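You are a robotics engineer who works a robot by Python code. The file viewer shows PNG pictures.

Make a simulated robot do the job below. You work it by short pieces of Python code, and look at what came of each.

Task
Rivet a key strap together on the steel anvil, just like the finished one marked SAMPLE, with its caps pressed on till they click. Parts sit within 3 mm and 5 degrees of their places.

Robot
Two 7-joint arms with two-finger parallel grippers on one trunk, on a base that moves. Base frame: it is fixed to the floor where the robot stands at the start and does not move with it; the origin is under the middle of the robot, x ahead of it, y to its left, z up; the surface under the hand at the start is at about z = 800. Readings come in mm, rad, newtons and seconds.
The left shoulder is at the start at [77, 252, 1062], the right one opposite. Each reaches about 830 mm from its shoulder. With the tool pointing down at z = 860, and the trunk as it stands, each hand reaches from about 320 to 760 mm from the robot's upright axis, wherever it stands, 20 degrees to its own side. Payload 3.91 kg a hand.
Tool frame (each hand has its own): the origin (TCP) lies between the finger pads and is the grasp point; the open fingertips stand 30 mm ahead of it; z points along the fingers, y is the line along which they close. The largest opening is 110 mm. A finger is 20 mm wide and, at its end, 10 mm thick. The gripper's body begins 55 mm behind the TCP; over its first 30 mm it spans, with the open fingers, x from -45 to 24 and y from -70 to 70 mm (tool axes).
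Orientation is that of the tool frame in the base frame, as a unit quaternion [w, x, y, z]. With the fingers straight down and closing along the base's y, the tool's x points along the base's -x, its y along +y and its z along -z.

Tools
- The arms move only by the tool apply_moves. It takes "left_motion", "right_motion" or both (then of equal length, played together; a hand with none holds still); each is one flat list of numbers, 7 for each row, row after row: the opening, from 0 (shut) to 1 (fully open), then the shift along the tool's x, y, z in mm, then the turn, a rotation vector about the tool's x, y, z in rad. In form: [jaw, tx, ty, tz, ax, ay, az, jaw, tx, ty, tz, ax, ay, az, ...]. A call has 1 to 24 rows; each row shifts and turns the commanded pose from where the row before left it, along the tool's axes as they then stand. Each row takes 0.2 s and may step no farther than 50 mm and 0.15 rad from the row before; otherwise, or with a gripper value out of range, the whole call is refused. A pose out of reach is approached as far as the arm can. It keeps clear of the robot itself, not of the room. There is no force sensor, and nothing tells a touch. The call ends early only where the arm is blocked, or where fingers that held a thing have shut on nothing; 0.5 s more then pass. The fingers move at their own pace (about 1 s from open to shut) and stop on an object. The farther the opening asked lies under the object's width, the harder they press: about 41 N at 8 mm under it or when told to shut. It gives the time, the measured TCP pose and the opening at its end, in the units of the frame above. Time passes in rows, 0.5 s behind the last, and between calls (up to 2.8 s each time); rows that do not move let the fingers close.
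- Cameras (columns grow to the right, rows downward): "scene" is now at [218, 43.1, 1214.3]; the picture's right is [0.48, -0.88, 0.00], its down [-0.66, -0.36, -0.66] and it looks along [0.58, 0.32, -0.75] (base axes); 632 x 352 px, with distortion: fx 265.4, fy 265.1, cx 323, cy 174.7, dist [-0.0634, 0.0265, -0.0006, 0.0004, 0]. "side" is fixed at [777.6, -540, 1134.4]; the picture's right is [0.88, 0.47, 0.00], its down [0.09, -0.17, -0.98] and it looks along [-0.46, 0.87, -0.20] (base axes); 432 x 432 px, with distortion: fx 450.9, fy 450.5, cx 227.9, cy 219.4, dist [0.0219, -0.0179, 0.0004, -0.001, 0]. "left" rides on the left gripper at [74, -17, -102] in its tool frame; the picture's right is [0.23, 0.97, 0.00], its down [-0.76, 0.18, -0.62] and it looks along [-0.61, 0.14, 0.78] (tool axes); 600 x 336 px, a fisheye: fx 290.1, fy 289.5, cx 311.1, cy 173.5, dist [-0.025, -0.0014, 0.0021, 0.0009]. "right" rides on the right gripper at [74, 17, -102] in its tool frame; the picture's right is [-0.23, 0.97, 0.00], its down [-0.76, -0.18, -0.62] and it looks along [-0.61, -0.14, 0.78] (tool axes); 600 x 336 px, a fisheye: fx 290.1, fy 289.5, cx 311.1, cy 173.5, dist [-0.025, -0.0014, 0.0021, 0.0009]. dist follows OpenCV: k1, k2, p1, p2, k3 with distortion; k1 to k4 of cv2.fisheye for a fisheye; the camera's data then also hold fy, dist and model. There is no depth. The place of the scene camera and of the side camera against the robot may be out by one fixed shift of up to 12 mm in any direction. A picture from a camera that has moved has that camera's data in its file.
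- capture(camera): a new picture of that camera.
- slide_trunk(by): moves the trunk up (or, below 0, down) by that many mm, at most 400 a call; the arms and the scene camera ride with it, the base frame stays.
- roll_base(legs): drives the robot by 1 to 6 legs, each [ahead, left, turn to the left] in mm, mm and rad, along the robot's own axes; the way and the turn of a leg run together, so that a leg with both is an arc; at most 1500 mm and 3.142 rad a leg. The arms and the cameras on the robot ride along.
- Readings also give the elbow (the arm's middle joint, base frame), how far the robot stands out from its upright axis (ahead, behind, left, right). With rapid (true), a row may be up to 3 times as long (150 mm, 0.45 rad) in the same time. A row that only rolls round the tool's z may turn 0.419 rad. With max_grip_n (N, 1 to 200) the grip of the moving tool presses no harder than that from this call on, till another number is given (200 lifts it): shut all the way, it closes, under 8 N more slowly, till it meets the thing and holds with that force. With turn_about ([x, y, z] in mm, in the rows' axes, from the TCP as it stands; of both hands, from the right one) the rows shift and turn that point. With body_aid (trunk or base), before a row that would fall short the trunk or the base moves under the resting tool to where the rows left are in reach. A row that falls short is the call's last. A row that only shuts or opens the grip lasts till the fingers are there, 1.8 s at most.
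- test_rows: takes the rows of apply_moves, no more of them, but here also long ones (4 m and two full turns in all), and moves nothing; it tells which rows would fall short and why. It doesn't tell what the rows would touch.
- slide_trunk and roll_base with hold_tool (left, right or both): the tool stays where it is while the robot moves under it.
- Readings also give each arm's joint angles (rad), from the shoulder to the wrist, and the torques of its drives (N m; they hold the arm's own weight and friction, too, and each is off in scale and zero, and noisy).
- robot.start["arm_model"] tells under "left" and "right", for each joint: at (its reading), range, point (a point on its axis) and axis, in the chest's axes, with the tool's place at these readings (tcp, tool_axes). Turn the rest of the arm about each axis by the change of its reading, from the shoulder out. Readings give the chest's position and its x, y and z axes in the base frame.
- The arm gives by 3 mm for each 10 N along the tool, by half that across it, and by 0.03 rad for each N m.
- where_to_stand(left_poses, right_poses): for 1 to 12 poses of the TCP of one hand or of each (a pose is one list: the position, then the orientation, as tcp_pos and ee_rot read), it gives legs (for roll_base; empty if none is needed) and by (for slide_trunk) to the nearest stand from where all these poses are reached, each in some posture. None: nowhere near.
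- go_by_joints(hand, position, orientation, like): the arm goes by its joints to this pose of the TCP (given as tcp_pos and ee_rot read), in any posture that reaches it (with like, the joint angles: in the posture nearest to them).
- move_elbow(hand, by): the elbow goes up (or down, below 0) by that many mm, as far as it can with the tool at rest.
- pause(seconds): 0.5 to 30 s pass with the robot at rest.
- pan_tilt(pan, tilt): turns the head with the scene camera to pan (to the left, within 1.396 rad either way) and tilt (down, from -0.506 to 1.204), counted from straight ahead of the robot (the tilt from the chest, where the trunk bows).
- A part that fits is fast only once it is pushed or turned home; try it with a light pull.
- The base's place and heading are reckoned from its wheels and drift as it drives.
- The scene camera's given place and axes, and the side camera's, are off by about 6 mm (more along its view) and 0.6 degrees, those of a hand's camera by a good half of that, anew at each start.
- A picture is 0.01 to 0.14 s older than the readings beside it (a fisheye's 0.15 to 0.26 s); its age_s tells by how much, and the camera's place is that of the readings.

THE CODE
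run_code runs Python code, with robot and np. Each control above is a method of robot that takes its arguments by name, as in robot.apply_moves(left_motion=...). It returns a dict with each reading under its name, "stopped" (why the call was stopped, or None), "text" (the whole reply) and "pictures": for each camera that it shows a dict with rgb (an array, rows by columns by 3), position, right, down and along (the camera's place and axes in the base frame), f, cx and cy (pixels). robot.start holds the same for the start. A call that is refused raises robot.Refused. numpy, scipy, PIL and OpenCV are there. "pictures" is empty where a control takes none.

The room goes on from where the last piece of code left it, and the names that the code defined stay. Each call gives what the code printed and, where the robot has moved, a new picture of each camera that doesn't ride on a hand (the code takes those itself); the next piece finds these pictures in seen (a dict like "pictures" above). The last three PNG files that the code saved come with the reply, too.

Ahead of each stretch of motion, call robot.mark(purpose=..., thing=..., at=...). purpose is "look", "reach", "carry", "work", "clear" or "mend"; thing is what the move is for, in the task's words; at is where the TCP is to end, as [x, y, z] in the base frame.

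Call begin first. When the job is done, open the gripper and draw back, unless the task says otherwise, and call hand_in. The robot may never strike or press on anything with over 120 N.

Request:
begin()

```text
The code runs in /workdir/runs/start0.
time: 0.0
left_tcp_pos: [377.9, 446.9, 1061.8]
left_ee_rot: [0.001, 0.0, 1.0, 0.0]
left_gripper_width: 110.1
left_joint angles: [0.623, 1.932, 0.284, 1.965, 2.044, -1.731, 0.475]
left_joint torques: [8.61, 12.67, 5.91, -3.1, -0.25, 0.04, 0.19]
left_elbow: [97.7, 561.9, 1188.7]
right_tcp_pos: [488.0, 41.7, 1078.6]
right_ee_rot: [0.0, 0.0, 1.0, 0.0]
right_gripper_width: 110.1
right_joint angles: [2.423, 0.031, -1.316, 1.299, -1.351, 1.894, -1.799]
right_joint torques: [14.74, 0.08, 9.24, -1.54, -0.07, -0.34, 0.19]
right_elbow: [397.0, -233.4, 1164.1]
trunk travel left (down, up): [-325.0, 190.0]
robot x, y, heading: [1.4, 2.7, -0.001]
stands out: [534.0, 312.0, 637.0, 314.0]
chest position: [61.7, 0.3, 1072.1]
chest axes: [[0.8455, 0.0, -0.5339], [0.0, 1.0, 0.0], [0.5339, 0.0, 0.8455]]
head pan, tilt: [0.499, 0.846]
at 0 s; pictures: scene, side
```

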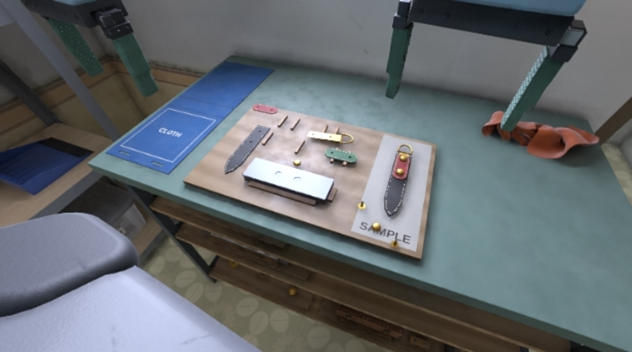

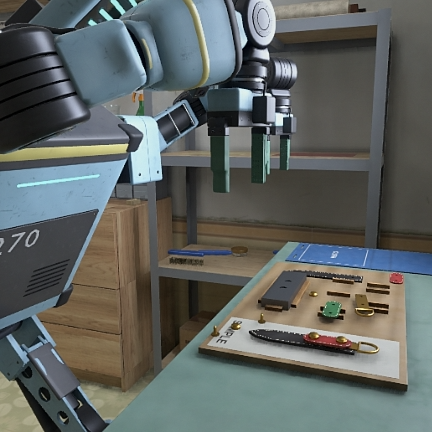

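```python
import cv2, os
from PIL import Image
print(robot.start.keys())
P=robot.start['pictures']
for k,v in P.items(): print(k,{a:b for a,b in v.items() if a!='rgb'})
def save(name,rgb,box=None,s=1):
    im=Image.fromarray(np.asarray(rgb).astype(np.uint8))
    if box: im=im.crop(box)
    im=im.resize((int(im.width*s),int(im.height*s)),Image.BICUBIC)
    im.save(name)
save('a.png',P['scene']['rgb'],(170,85,460,275),5)
save('b.png',P['side']['rgb'],(190,250,430,400),6)
L=robot.capture(camera='left'); R=robot.capture(camera='right')
print(L.keys())
l=L['pictures']['left']; r=R['pictures']['right']
print({a:b for a,b in l.items() if a!='rgb'})
save('c.png',np.vstack([l['rgb'],r['rgb']]),None,2)
print(robot.start['arm_model'])
```

```text
dict_keys(['stopped', 'text', 'time', 'left_tcp_pos', 'left_ee_rot', 'left_gripper_width', 'left_joint angles', 'left_joint torques', 'left_elbow', 'right_tcp_pos', 'right_ee_rot', 'right_gripper_width', 'right_joint angles', 'right_joint torques', 'right_elbow', 'trunk travel left (down, up)', 'robot x, y, heading', 'stands out', 'chest position', 'chest axes', 'head pan, tilt', 'pictures', 'arm_model'])
scene {'position': array([ 218. ,   43.1, 1214.3]), 'right': array([ 0.4784, -0.8781,  0.    ]), 'down': array([-0.6577, -0.3583, -0.6626]), 'along': array([ 0.5819,  0.317 , -0.749 ]), 'f': 265.4, 'cx': 323.0, 'cy': 174.7, 'fy': 265.1, 'dist': array([-0.0634,  0.0265, -0.0006,  0.0004,  0.    ]), 'model': 'radial', 'age_s': 0.029}
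right {'position': array([ 415. ,   58.5, 1181.3]), 'right': array([ 2.282e-01,  9.736e-01, -7.000e-04]), 'down': array([ 0.7608, -0.1779,  0.6241]), 'along': array([ 0.6075, -0.1429, -0.7813]), 'f': 290.1, 'cx': 311.1, 'cy': 173.5, 'fy': 289.5, 'dist': array([-0.025 , -0.0014,  0.0021,  0.0009]), 'model': 'fisheye', 'age_s': 0.232}
left {'position': array([ 304. ,  430.2, 1164.2]), 'right': array([-0.2278,  0.9738, -0.0018]), 'down': array([0.7601, 0.1789, 0.6247]), 'along': array([ 0.6086,  0.141 , -0.7808]), 'f': 290.1, 'cx': 311.1, 'cy': 173.5, 'fy': 289.5, 'dist': array([-0.025 , -0.0014,  0.0021,  0.0009]), 'model': 'fisheye', 'age_s': 0.173}
side {'position': array([ 777.6, -540. , 1134.4]), 'right': array([0.8823, 0.4706, 0.    ]), 'down': array([ 0.0926, -0.1735, -0.9805]), 'along': array([-0.4614,  0.8651, -0.1967]), 'f': 450.9, 'cx': 227.9, 'cy': 219.4, 'fy': 450.5, 'dist': array([ 0.0219, -0.0179,  0.0004, -0.001 ,  0.    ]), 'model': 'radial', 'age_s': 0.022}
dict_keys(['stopped', 'text', 'taken', 'pictures'])
{'position': array([ 304. ,  430.2, 1164.2]), 'right': array([-0.2278,  0.9738, -0.0018]), 'down': array([0.7601, 0.1789, 0.6247]), 'along': array([ 0.6086,  0.141 , -0.7808]), 'f': 290.1, 'cx': 311.1, 'cy': 173.5, 'fy': 289.5, 'dist': array([-0.025 , -0.0014,  0.0021,  0.0009]), 'model': 'fisheye', 'age_s': 0.173}
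{'left': {'at': [0.62378, 1.9326, 0.28449, 1.96542, 2.04308, -1.73119, 0.47473], 'range': [[-1.15192, 2.96706], [-0.40143, 2.56563], [-2.56563, 2.56563], [0.03491, 2.51327], [-2.86234, 2.86234], [-2.00713, 2.00713], [-3.00197, 3.00197]], 'point': [[20.0, 182.0, 0.0], [20.0, 252.0, 0.0], [-0.6, 345.4, 28.7], [-30.0, 560.3, 118.8], [36.1, 540.7, 195.0], [173.3, 446.4, 321.2], [202.7, 446.4, 274.7]], 'axis': [[0.0, -1.0, 0.0], [0.8117, 0.0, 0.5841], [0.2067, -0.9353, -0.2873], [0.7521, 0.3397, -0.5647], [-0.6572, 0.4513, -0.6038], [-0.3865, -0.8894, -0.2441], [-0.5339, 0.0, 0.8455]], 'slides': [False, False, False, False, False, False, False], 'tcp': [274.8, 446.4, 160.5], 'tool_axes': [[-0.8455, 0.0, -0.5339], [0.0, 1.0, 0.0001], [0.5339, 0.0, -0.8455]]}, 'right': {'at': [2.42322, 0.03072, -1.3158, 1.2994, -1.35088, 1.89386, -1.79978], 'range': [[-1.15192, 2.96706], [-0.40143, 2.56563], [-2.56563, 2.56563], [0.03491, 2.51327], [-2.86234, 2.86234], [-2.00713, 2.00713], [-3.00197, 3.00197]], 'point': [[20.0, -182.0, 0.0], [20.0, -252.0, 0.0], [85.7, -255.1, 75.1], [233.8, -233.2, 256.1], [255.4, -151.1, 314.0], [258.0, 41.8, 394.1], [287.4, 41.8, 347.6]], 'axis': [[0.0, -1.0, 0.0], [0.7528, 0.0, -0.6582], [0.6579, -0.0307, 0.7525], [-0.7336, -0.2522, 0.6311], [0.0123, 0.9235, 0.3833], [-0.8232, 0.2269, -0.5205], [0.5344, 0.0, -0.8452]], 'slides': [False, False, False, False, False, False, False], 'tcp': [359.5, 41.8, 233.5], 'tool_axes': [[-0.8452, 0.0, -0.5344], [0.0, 1.0, 0.0], [0.5344, 0.0, -0.8452]]}}
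at 0 s; pictures: a.png, b.png, c.png
```

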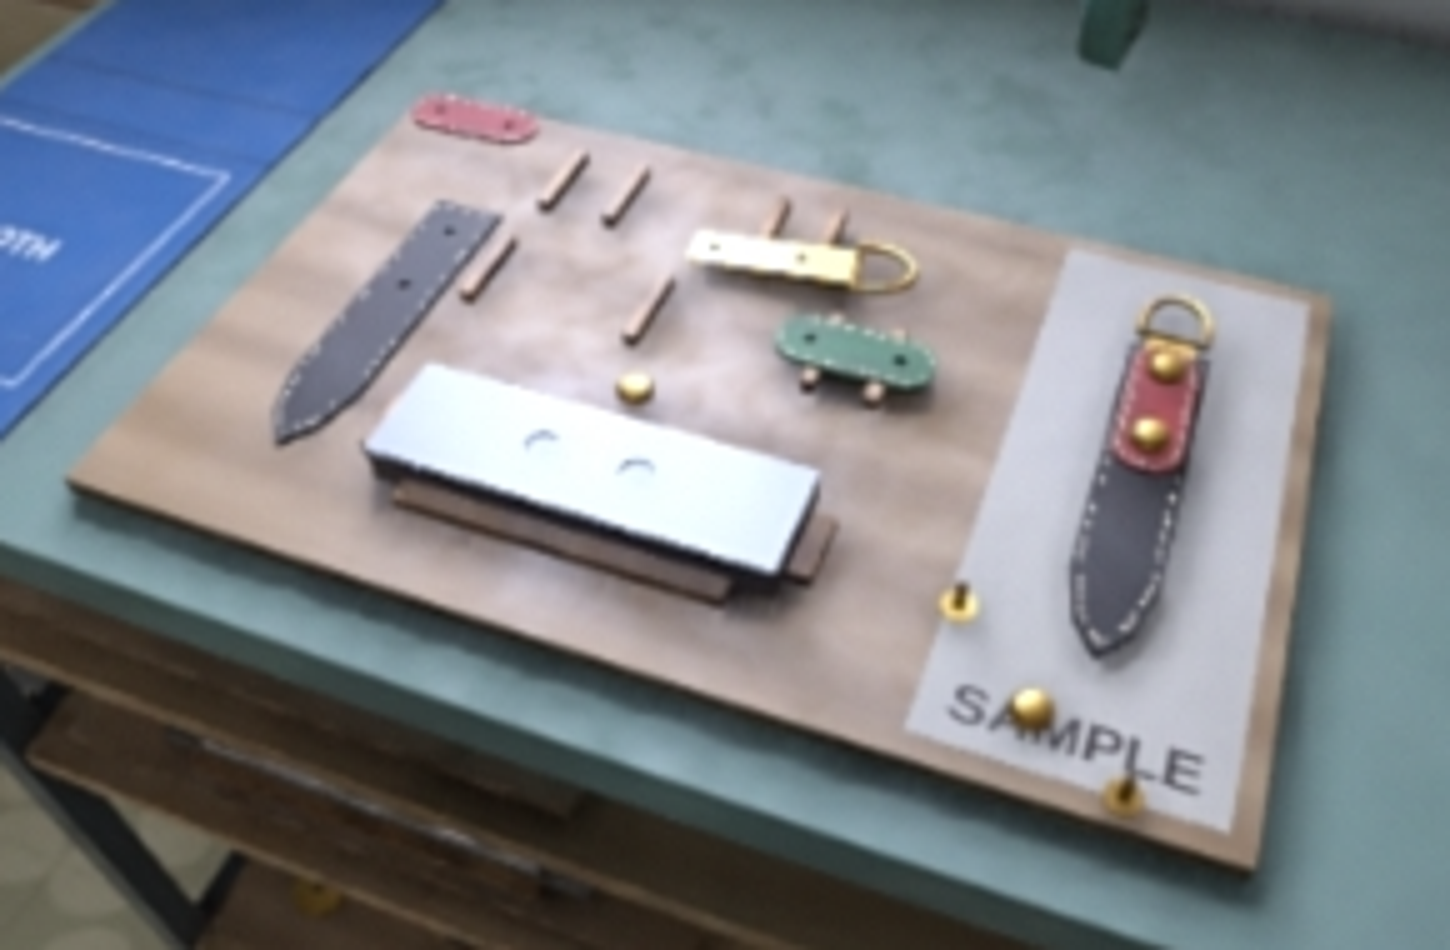

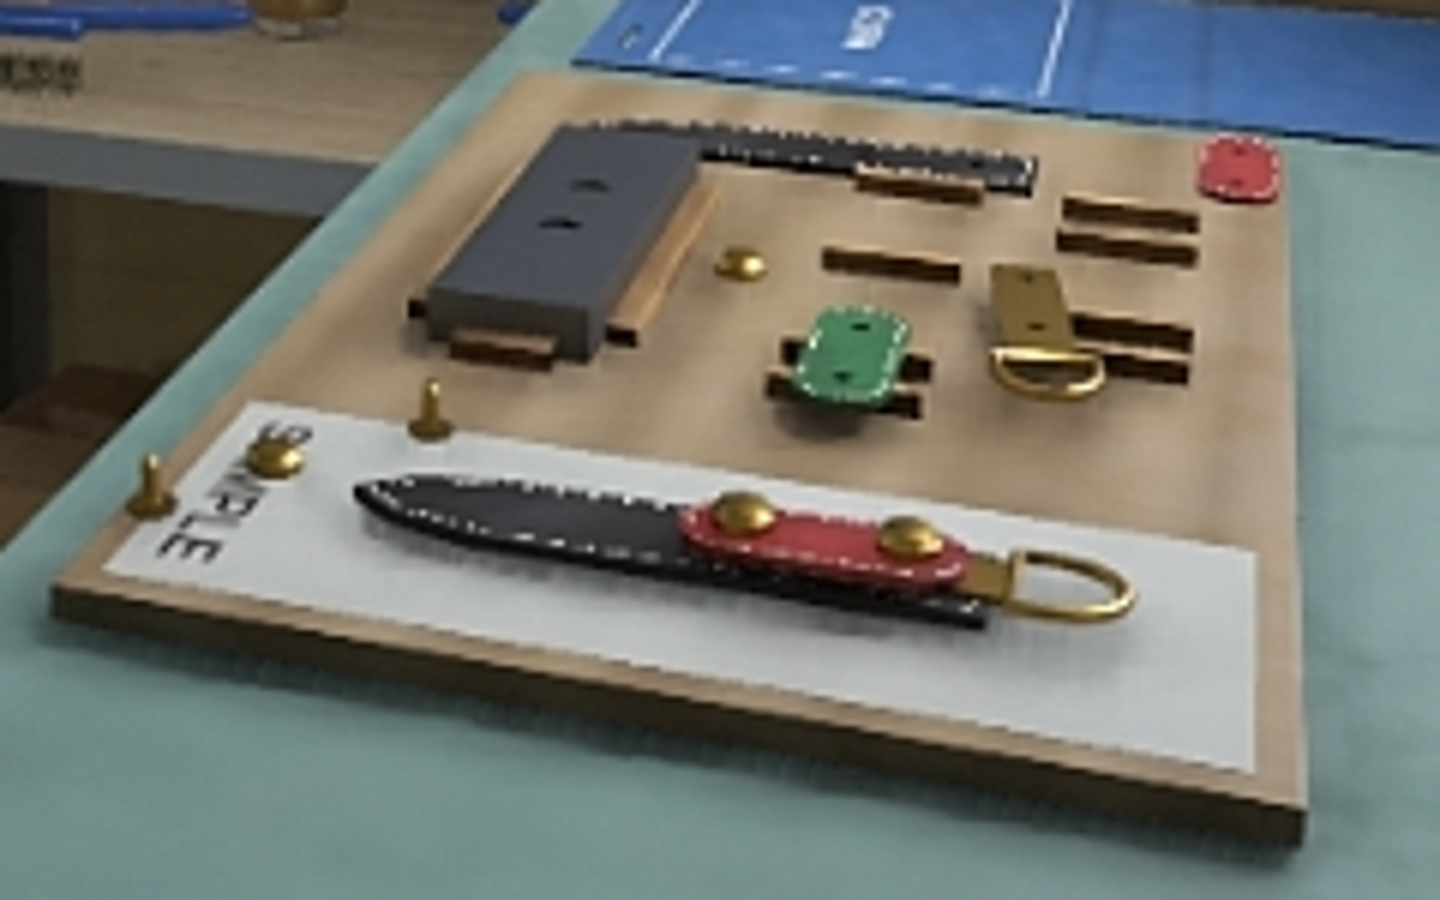

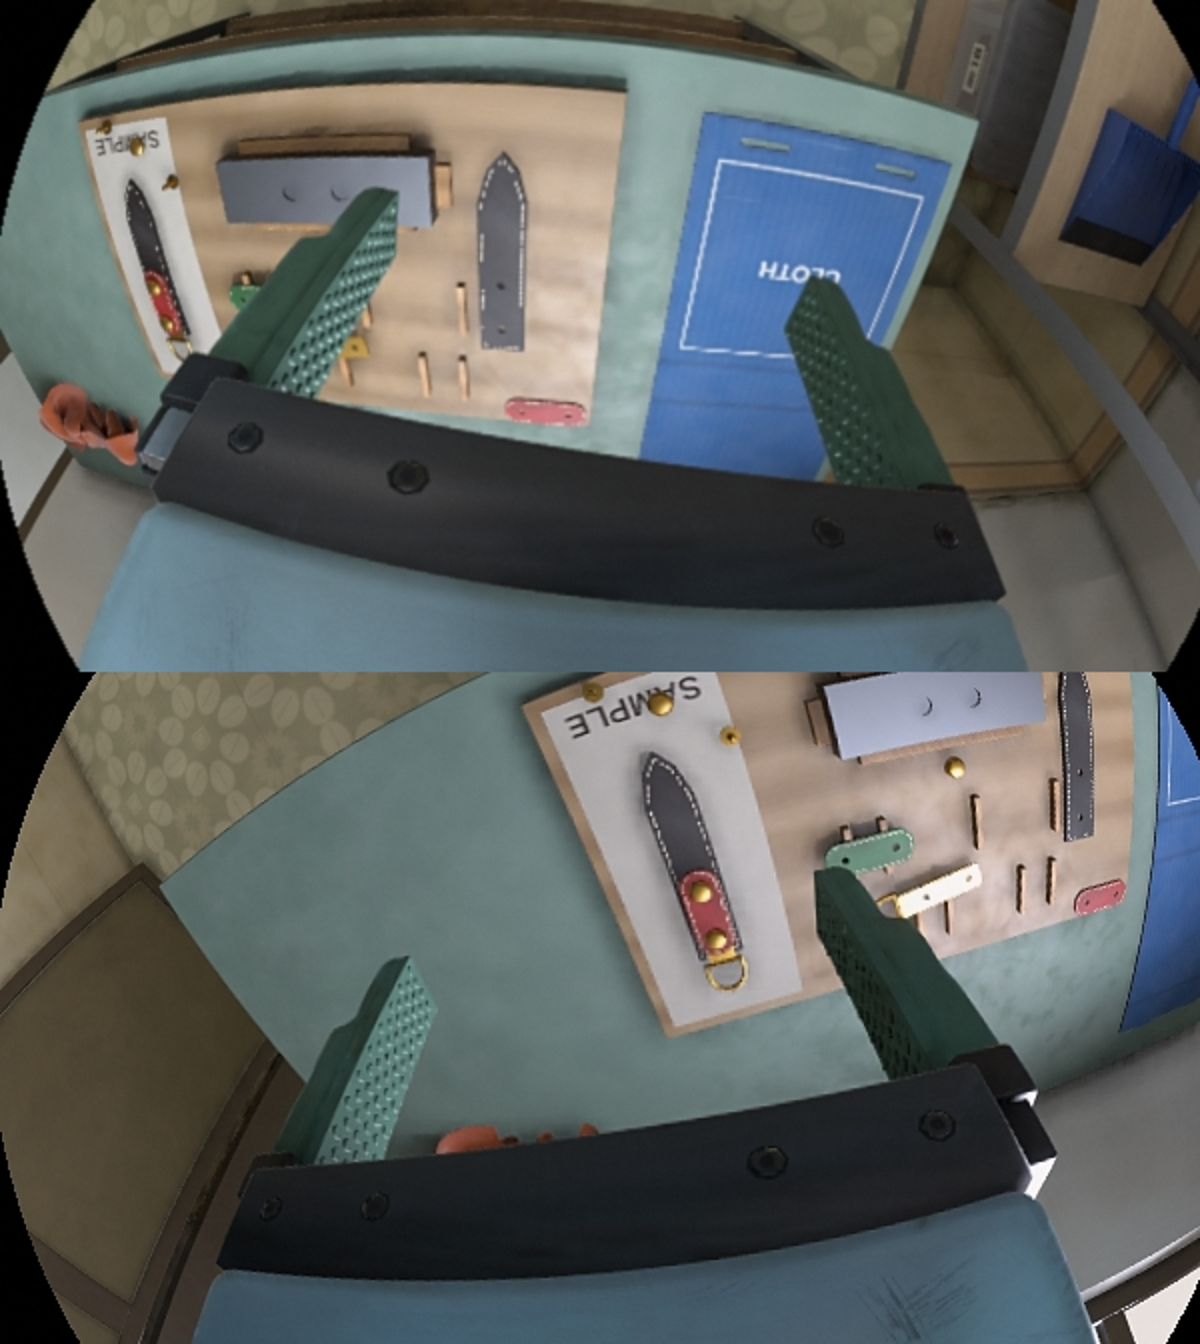

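```python
from scipy.spatial.transform import Rotation as Rot
from scipy.optimize import least_squares
from PIL import ImageDraw
def K(c): return np.array([[c['f'],0,c['cx']],[0,c['fy'],c['cy']],[0,0,1.]])
def Rm(c):
    M=np.array([c['right'],c['down'],c['along']]).T
    u,s,vt=np.linalg.svd(M); return u@vt
def ray(c,uv):
    p=np.array(uv,float).reshape(-1,1,2)
    if c['model']=='fisheye': n=cv2.fisheye.undistortPoints(p,K(c),np.array(c['dist'],float))
    else: n=cv2.undistortPoints(p,K(c),np.array(c['dist'],float))
    n=n.reshape(-1,2); d=np.c_[n,np.ones(len(n))]@Rm(c).T
    d/=np.linalg.norm(d,axis=1)[:,None]
    return d if np.ndim(uv)>1 else d[0]
def proj(c,X):
    X=np.array(X,float); x=(X.reshape(-1,3)-c['position'])@Rm(c)
    d=c['dist']
    if c['model']=='fisheye':
        r=np.hypot(x[:,0],x[:,1]); th=np.arctan2(r,x[:,2])
        td=th*(1+d[0]*th**2+d[1]*th**4+d[2]*th**6+d[3]*th**8)
        a=x[:,0]/np.maximum(r,1e-9)*td; b=x[:,1]/np.maximum(r,1e-9)*td
    else:
        a0=x[:,0]/x[:,2]; b0=x[:,1]/x[:,2]; r2=a0*a0+b0*b0; k=1+d[0]*r2+d[1]*r2**2+d[4]*r2**3
        a=a0*k+2*d[2]*a0*b0+d[3]*(r2+2*a0*a0); b=b0*k+d[2]*(r2+2*b0*b0)+2*d[3]*a0*b0
    o=np.c_[a*c['f']+c['cx'],b*c['fy']+c['cy']]
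    return o if X.ndim>1 else o[0]
def onz(c,uv,z):
    d=ray(c,uv); t=(z-c['position'][2])/d[...,2]
    return c['position']+d*(t[...,None] if np.ndim(t) else t)
def tri(obs):
    A=np.zeros((3,3)); b=np.zeros(3)
    for c,uv in obs:
        d=ray(c,uv); M=np.eye(3)-np.outer(d,d); A+=M; b+=M@c['position']
    X=np.linalg.solve(A,b)
    return X,[np.round(proj(c,X)-uv,1) for c,uv in obs]
def zoom(name,c,box,s,grid=10,pts=None,lines=None,gamma=1.0):
    rgb=np.asarray(c['rgb'] if isinstance(c,dict) else c).astype(float)
    rgb=(255*(rgb/255)**gamma).clip(0,255)
    im=Image.fromarray(rgb.astype(np.uint8)).crop(box)
    im=im.resize((im.width*s,im.height*s),Image.BICUBIC)
    d=ImageDraw.Draw(im)
    f=lambda u,v:((u-box[0]+.5)*s,(v-box[1]+.5)*s)
    if grid:
        for u in range(-(-box[0]//grid)*grid,box[2],grid):
            x=f(u,0)[0]; d.line([(x,0),(x,8)],fill=(255,255,0)); d.text((x+2,8),str(u),fill=(255,255,0))
            for v in range(-(-box[1]//grid)*grid,box[3],grid):
                y=f(0,v)[1]; d.point([(x,y),(x+1,y),(x-1,y),(x,y+1),(x,y-1)],fill=(0,255,255))
        for v in range(-(-box[1]//grid)*grid,box[3],grid):
            y=f(0,v)[1]; d.line([(0,y),(8,y)],fill=(255,255,0)); d.text((10,y-5),str(v),fill=(255,255,0))
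    if pts is not None:
        for p in pts:
            x,y=f(*p); d.ellipse([x-2,y-2,x+2,y+2],fill=(255,0,255))
    if lines is not None:
        for ln in lines:
            d.line([f(*p) for p in ln],fill=(255,0,255),width=1)
    if name: im.save(name)
    return im
S0={k:dict(v) for k,v in P.items()}
# is noise different between captures?
a=robot.capture(camera='scene')['pictures']['scene']['rgb'].astype(float)
b=robot.capture(camera='scene')['pictures']['scene']['rgb'].astype(float)
print(np.std(a-b))
zoom('a.png',S0['scene'],(175,95,325,215),9)
zoom('b.png',S0['scene'],(295,120,445,265),9)
zoom('c.png',S0['side'],(245,255,415,365),9)
```

```text
1.1114935496974703
at 0 s; pictures: a.png, b.png, c.png
```

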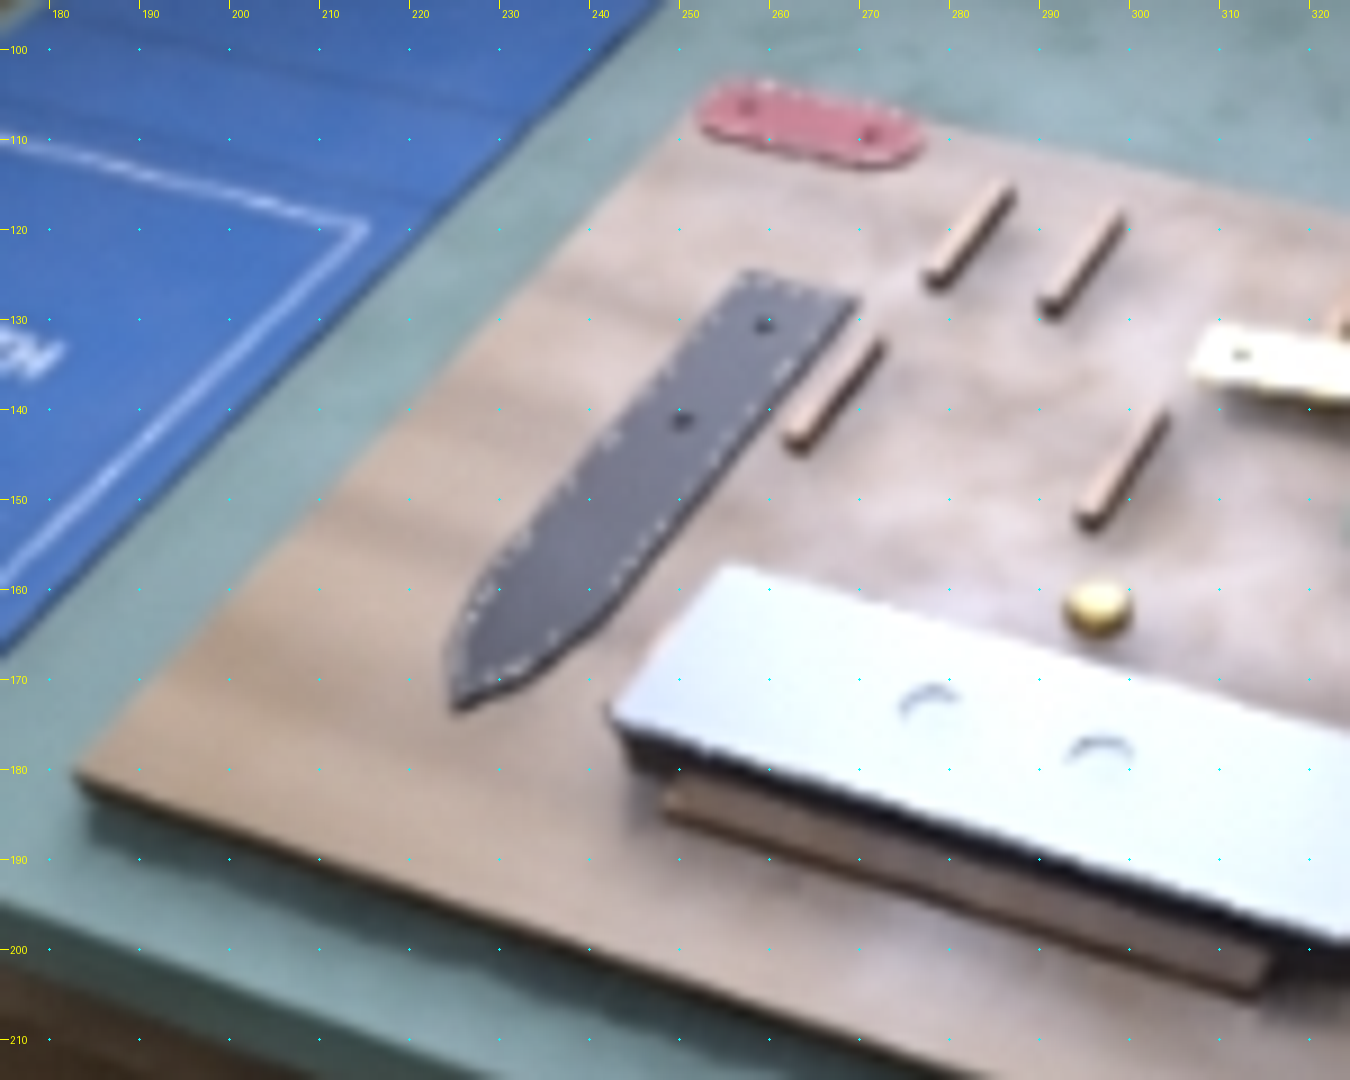

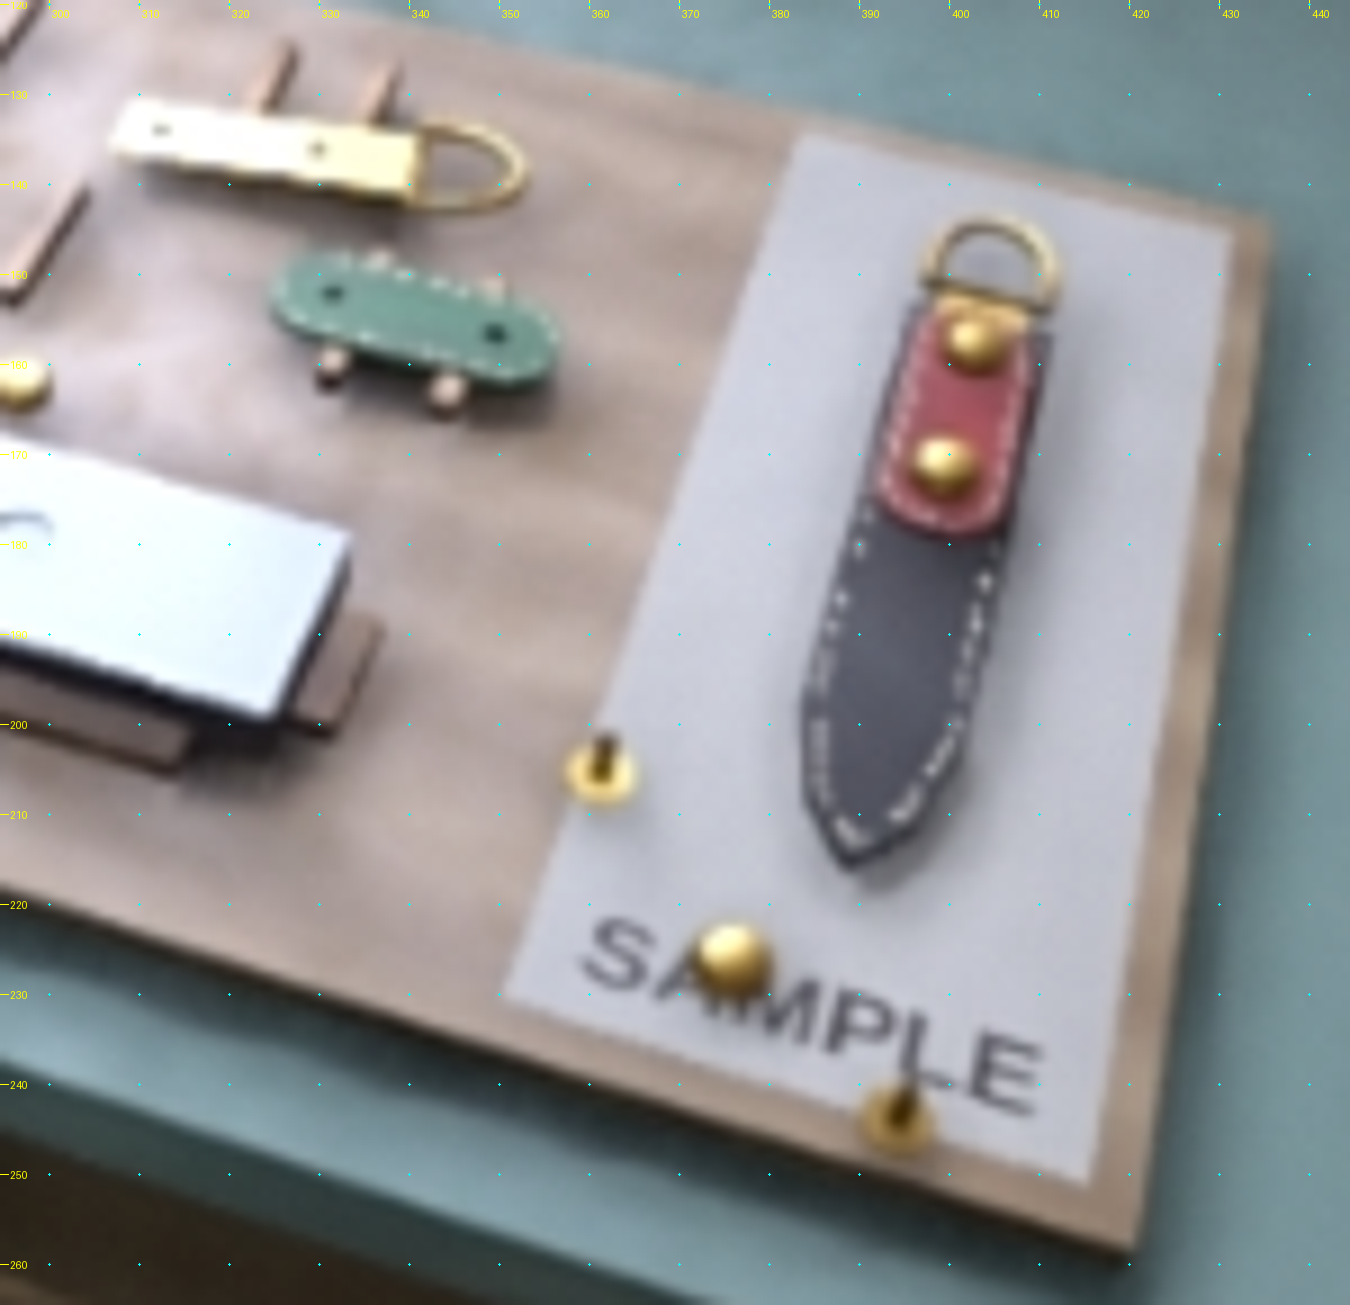

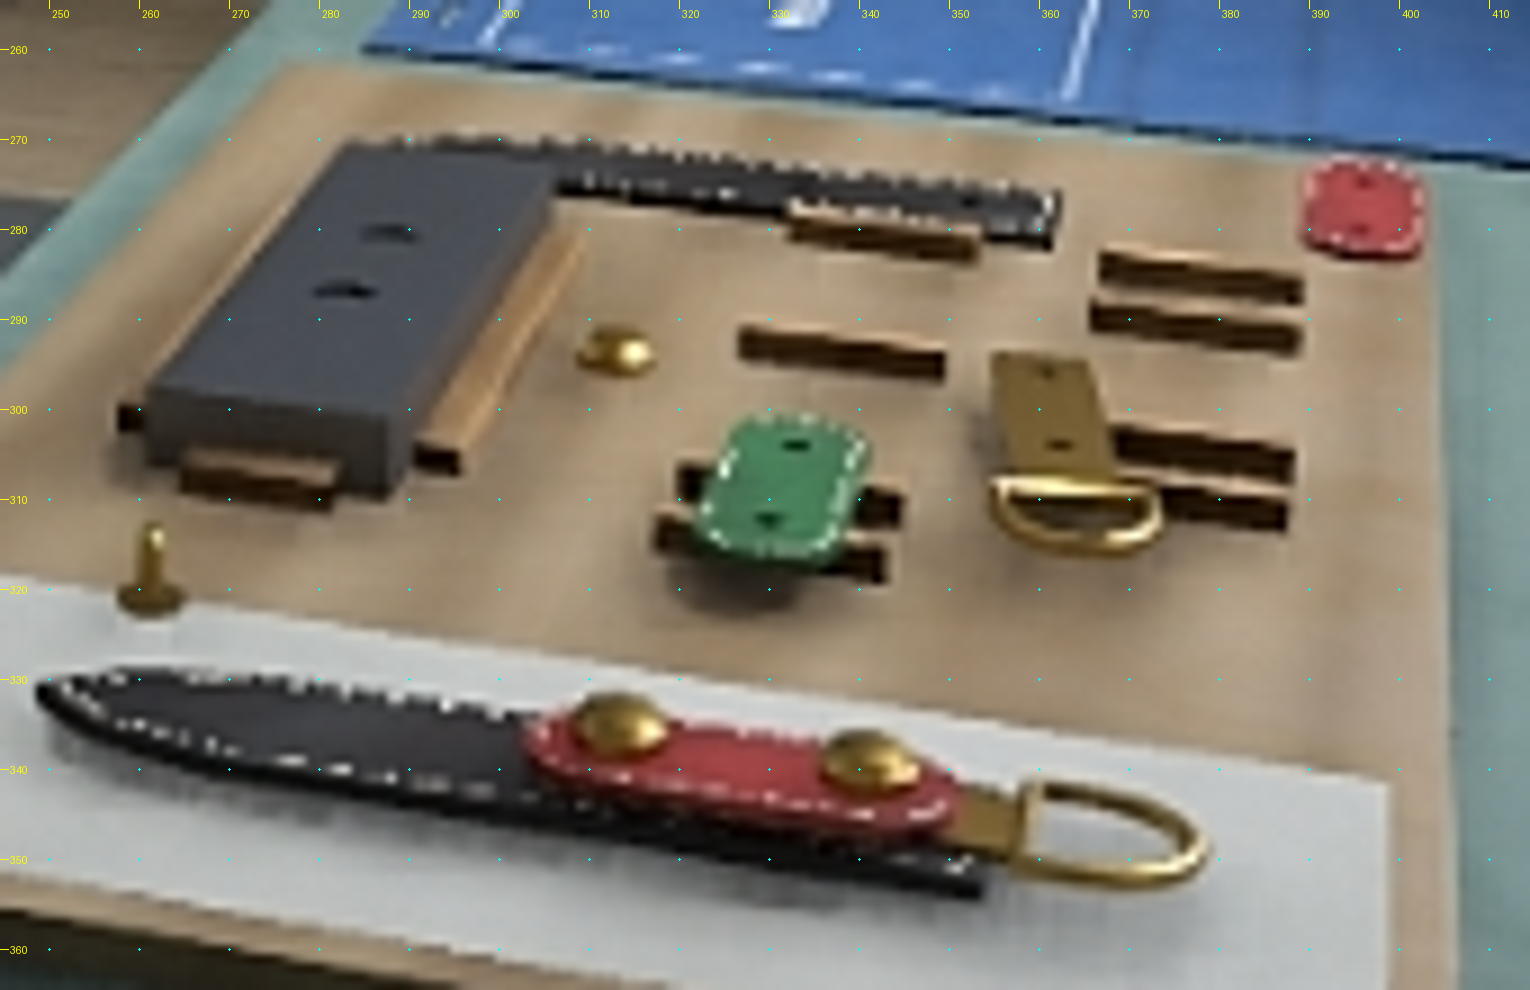

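```python
def cap(cam,n=6):
    ps=[robot.capture(camera=cam)['pictures'][cam] for i in range(n)]
    c=dict(ps[-1]); c['rgb']=np.mean([p['rgb'].astype(float) for p in ps],axis=0); return c
for k in ['scene','side','left','right']: S0[k]=cap(k)
zoom('a.png',S0['left'],(30,30,190,200),8)
zoom('b.png',S0['left'],(170,30,330,220),7)
zoom('c.png',S0['right'],(395,0,580,140),8)
```

```text
at 0 s; pictures: a.png, b.png, c.png
```

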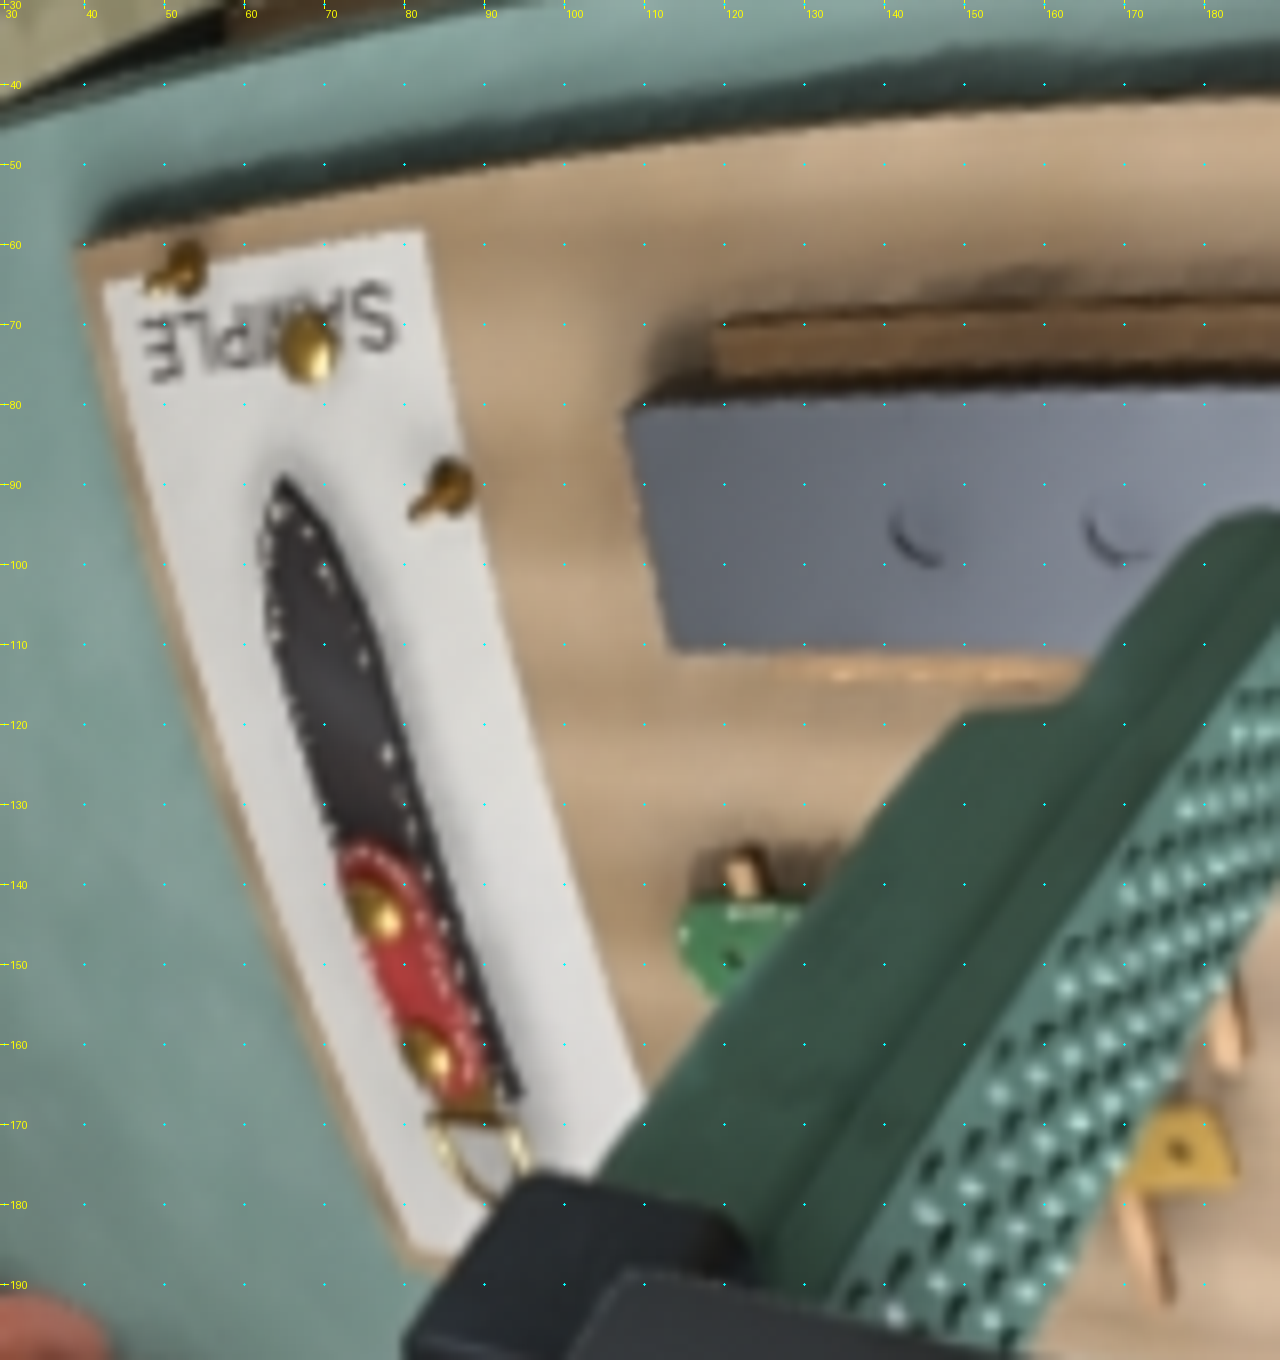

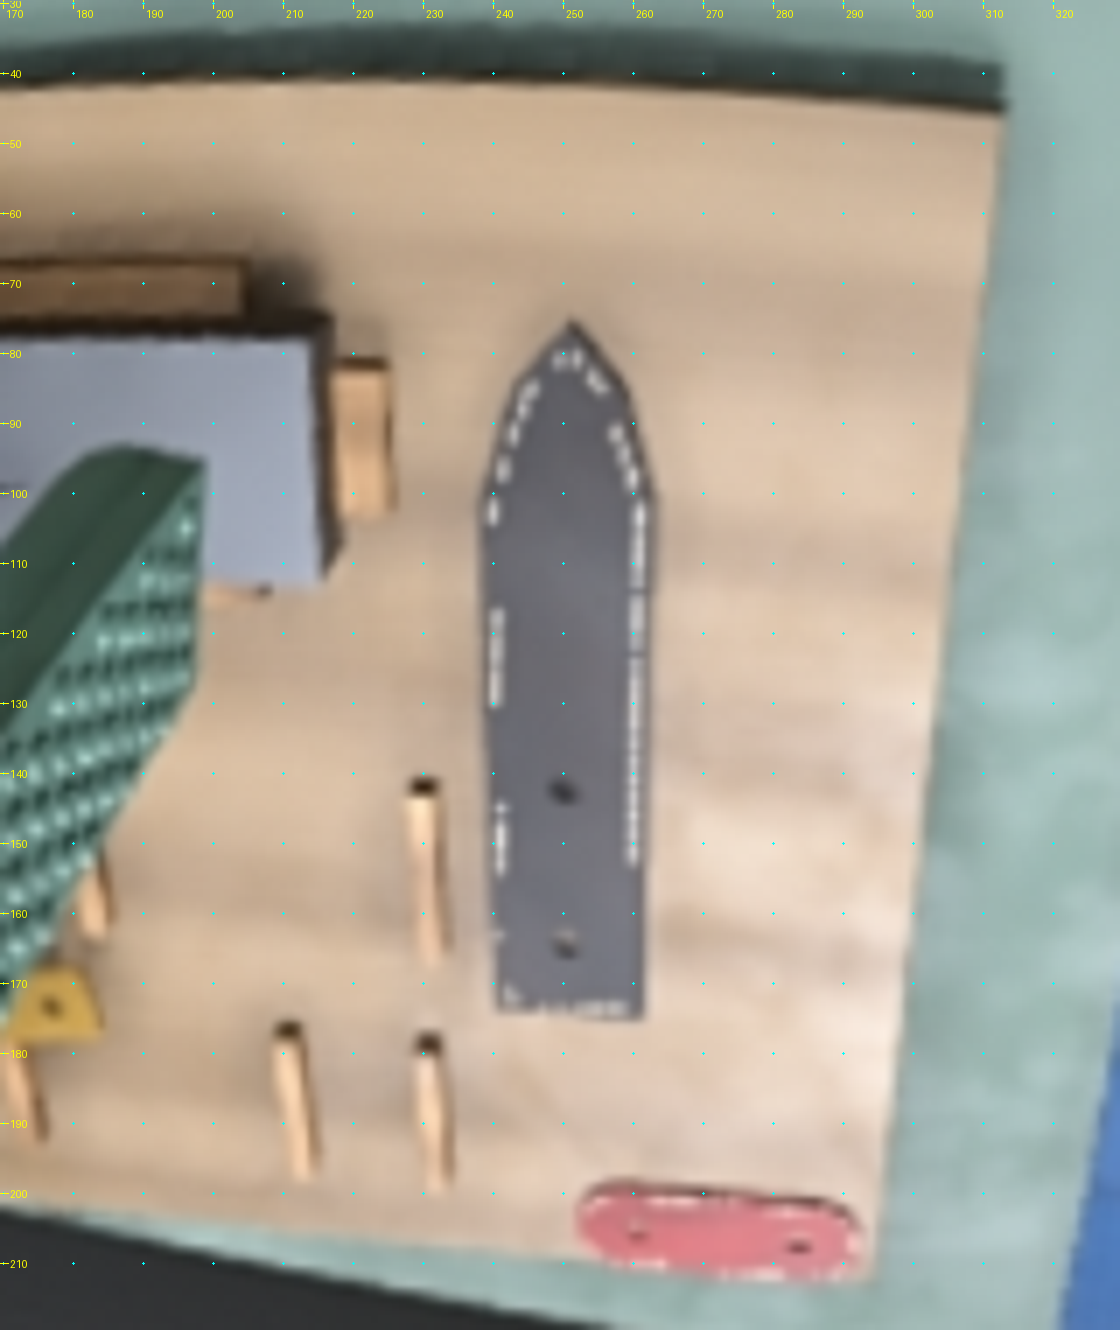

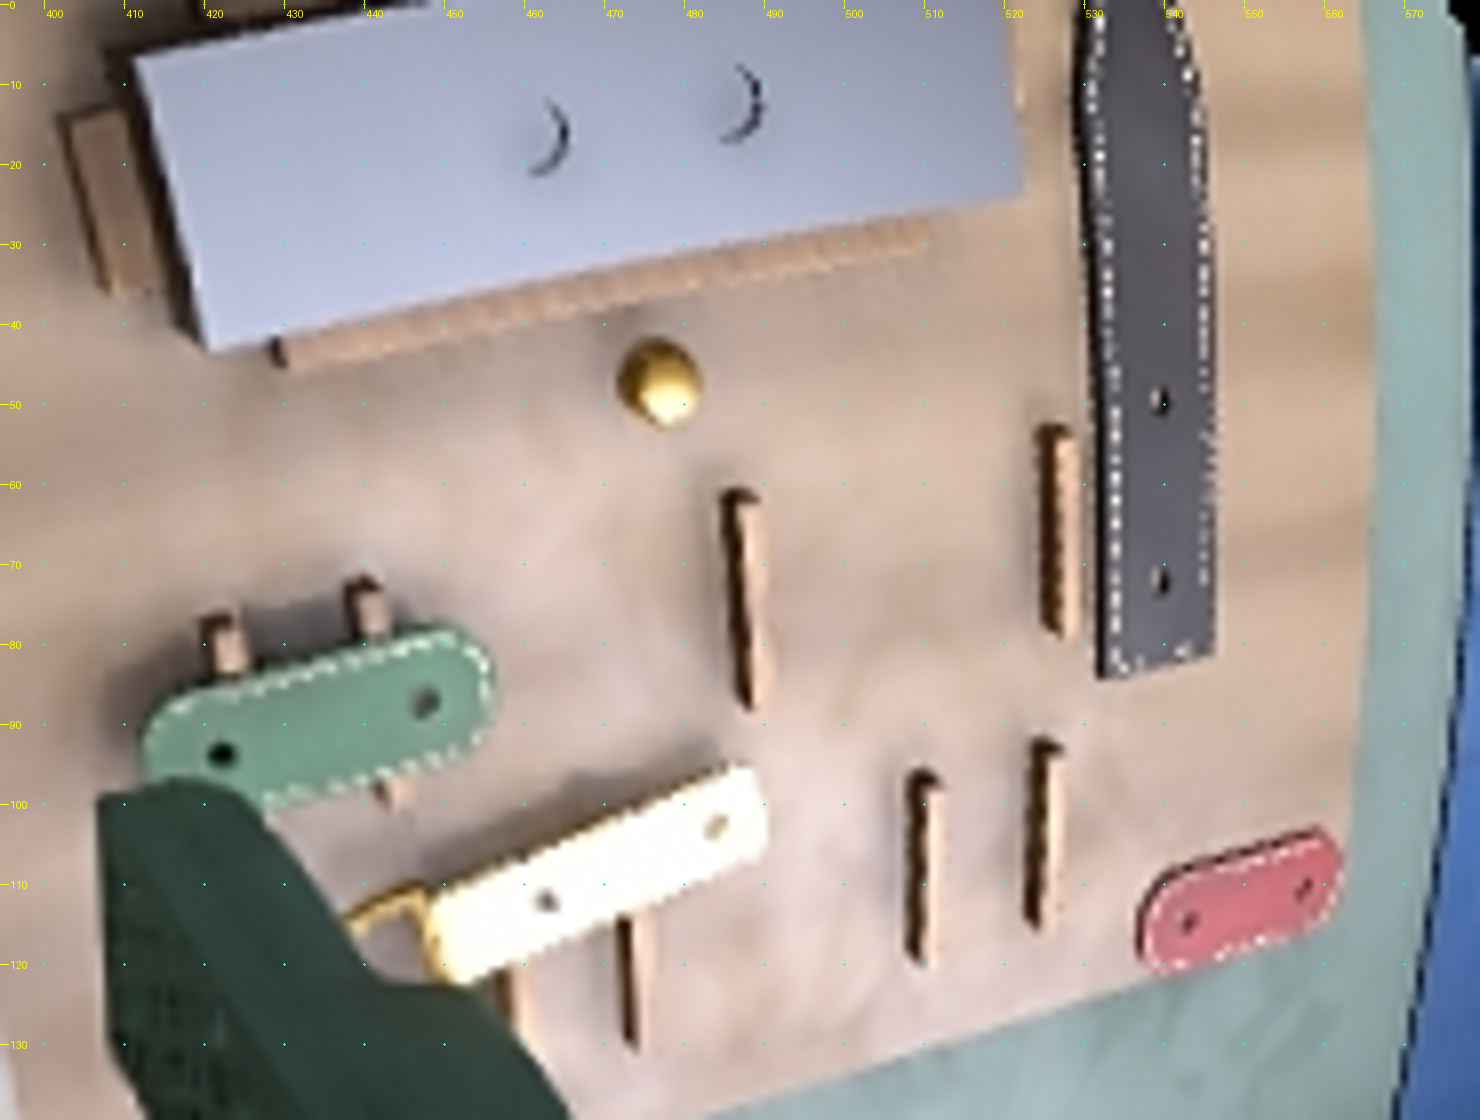

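```python
zoom('a.png',S0['right'],(255,0,415,190),7)
zoom('b.png',S0['side'],(190,300,300,370),12)
zoom('c.png',S0['side'],(290,320,420,400),11)
```

```text
at 0 s; pictures: a.png, b.png, c.png
```

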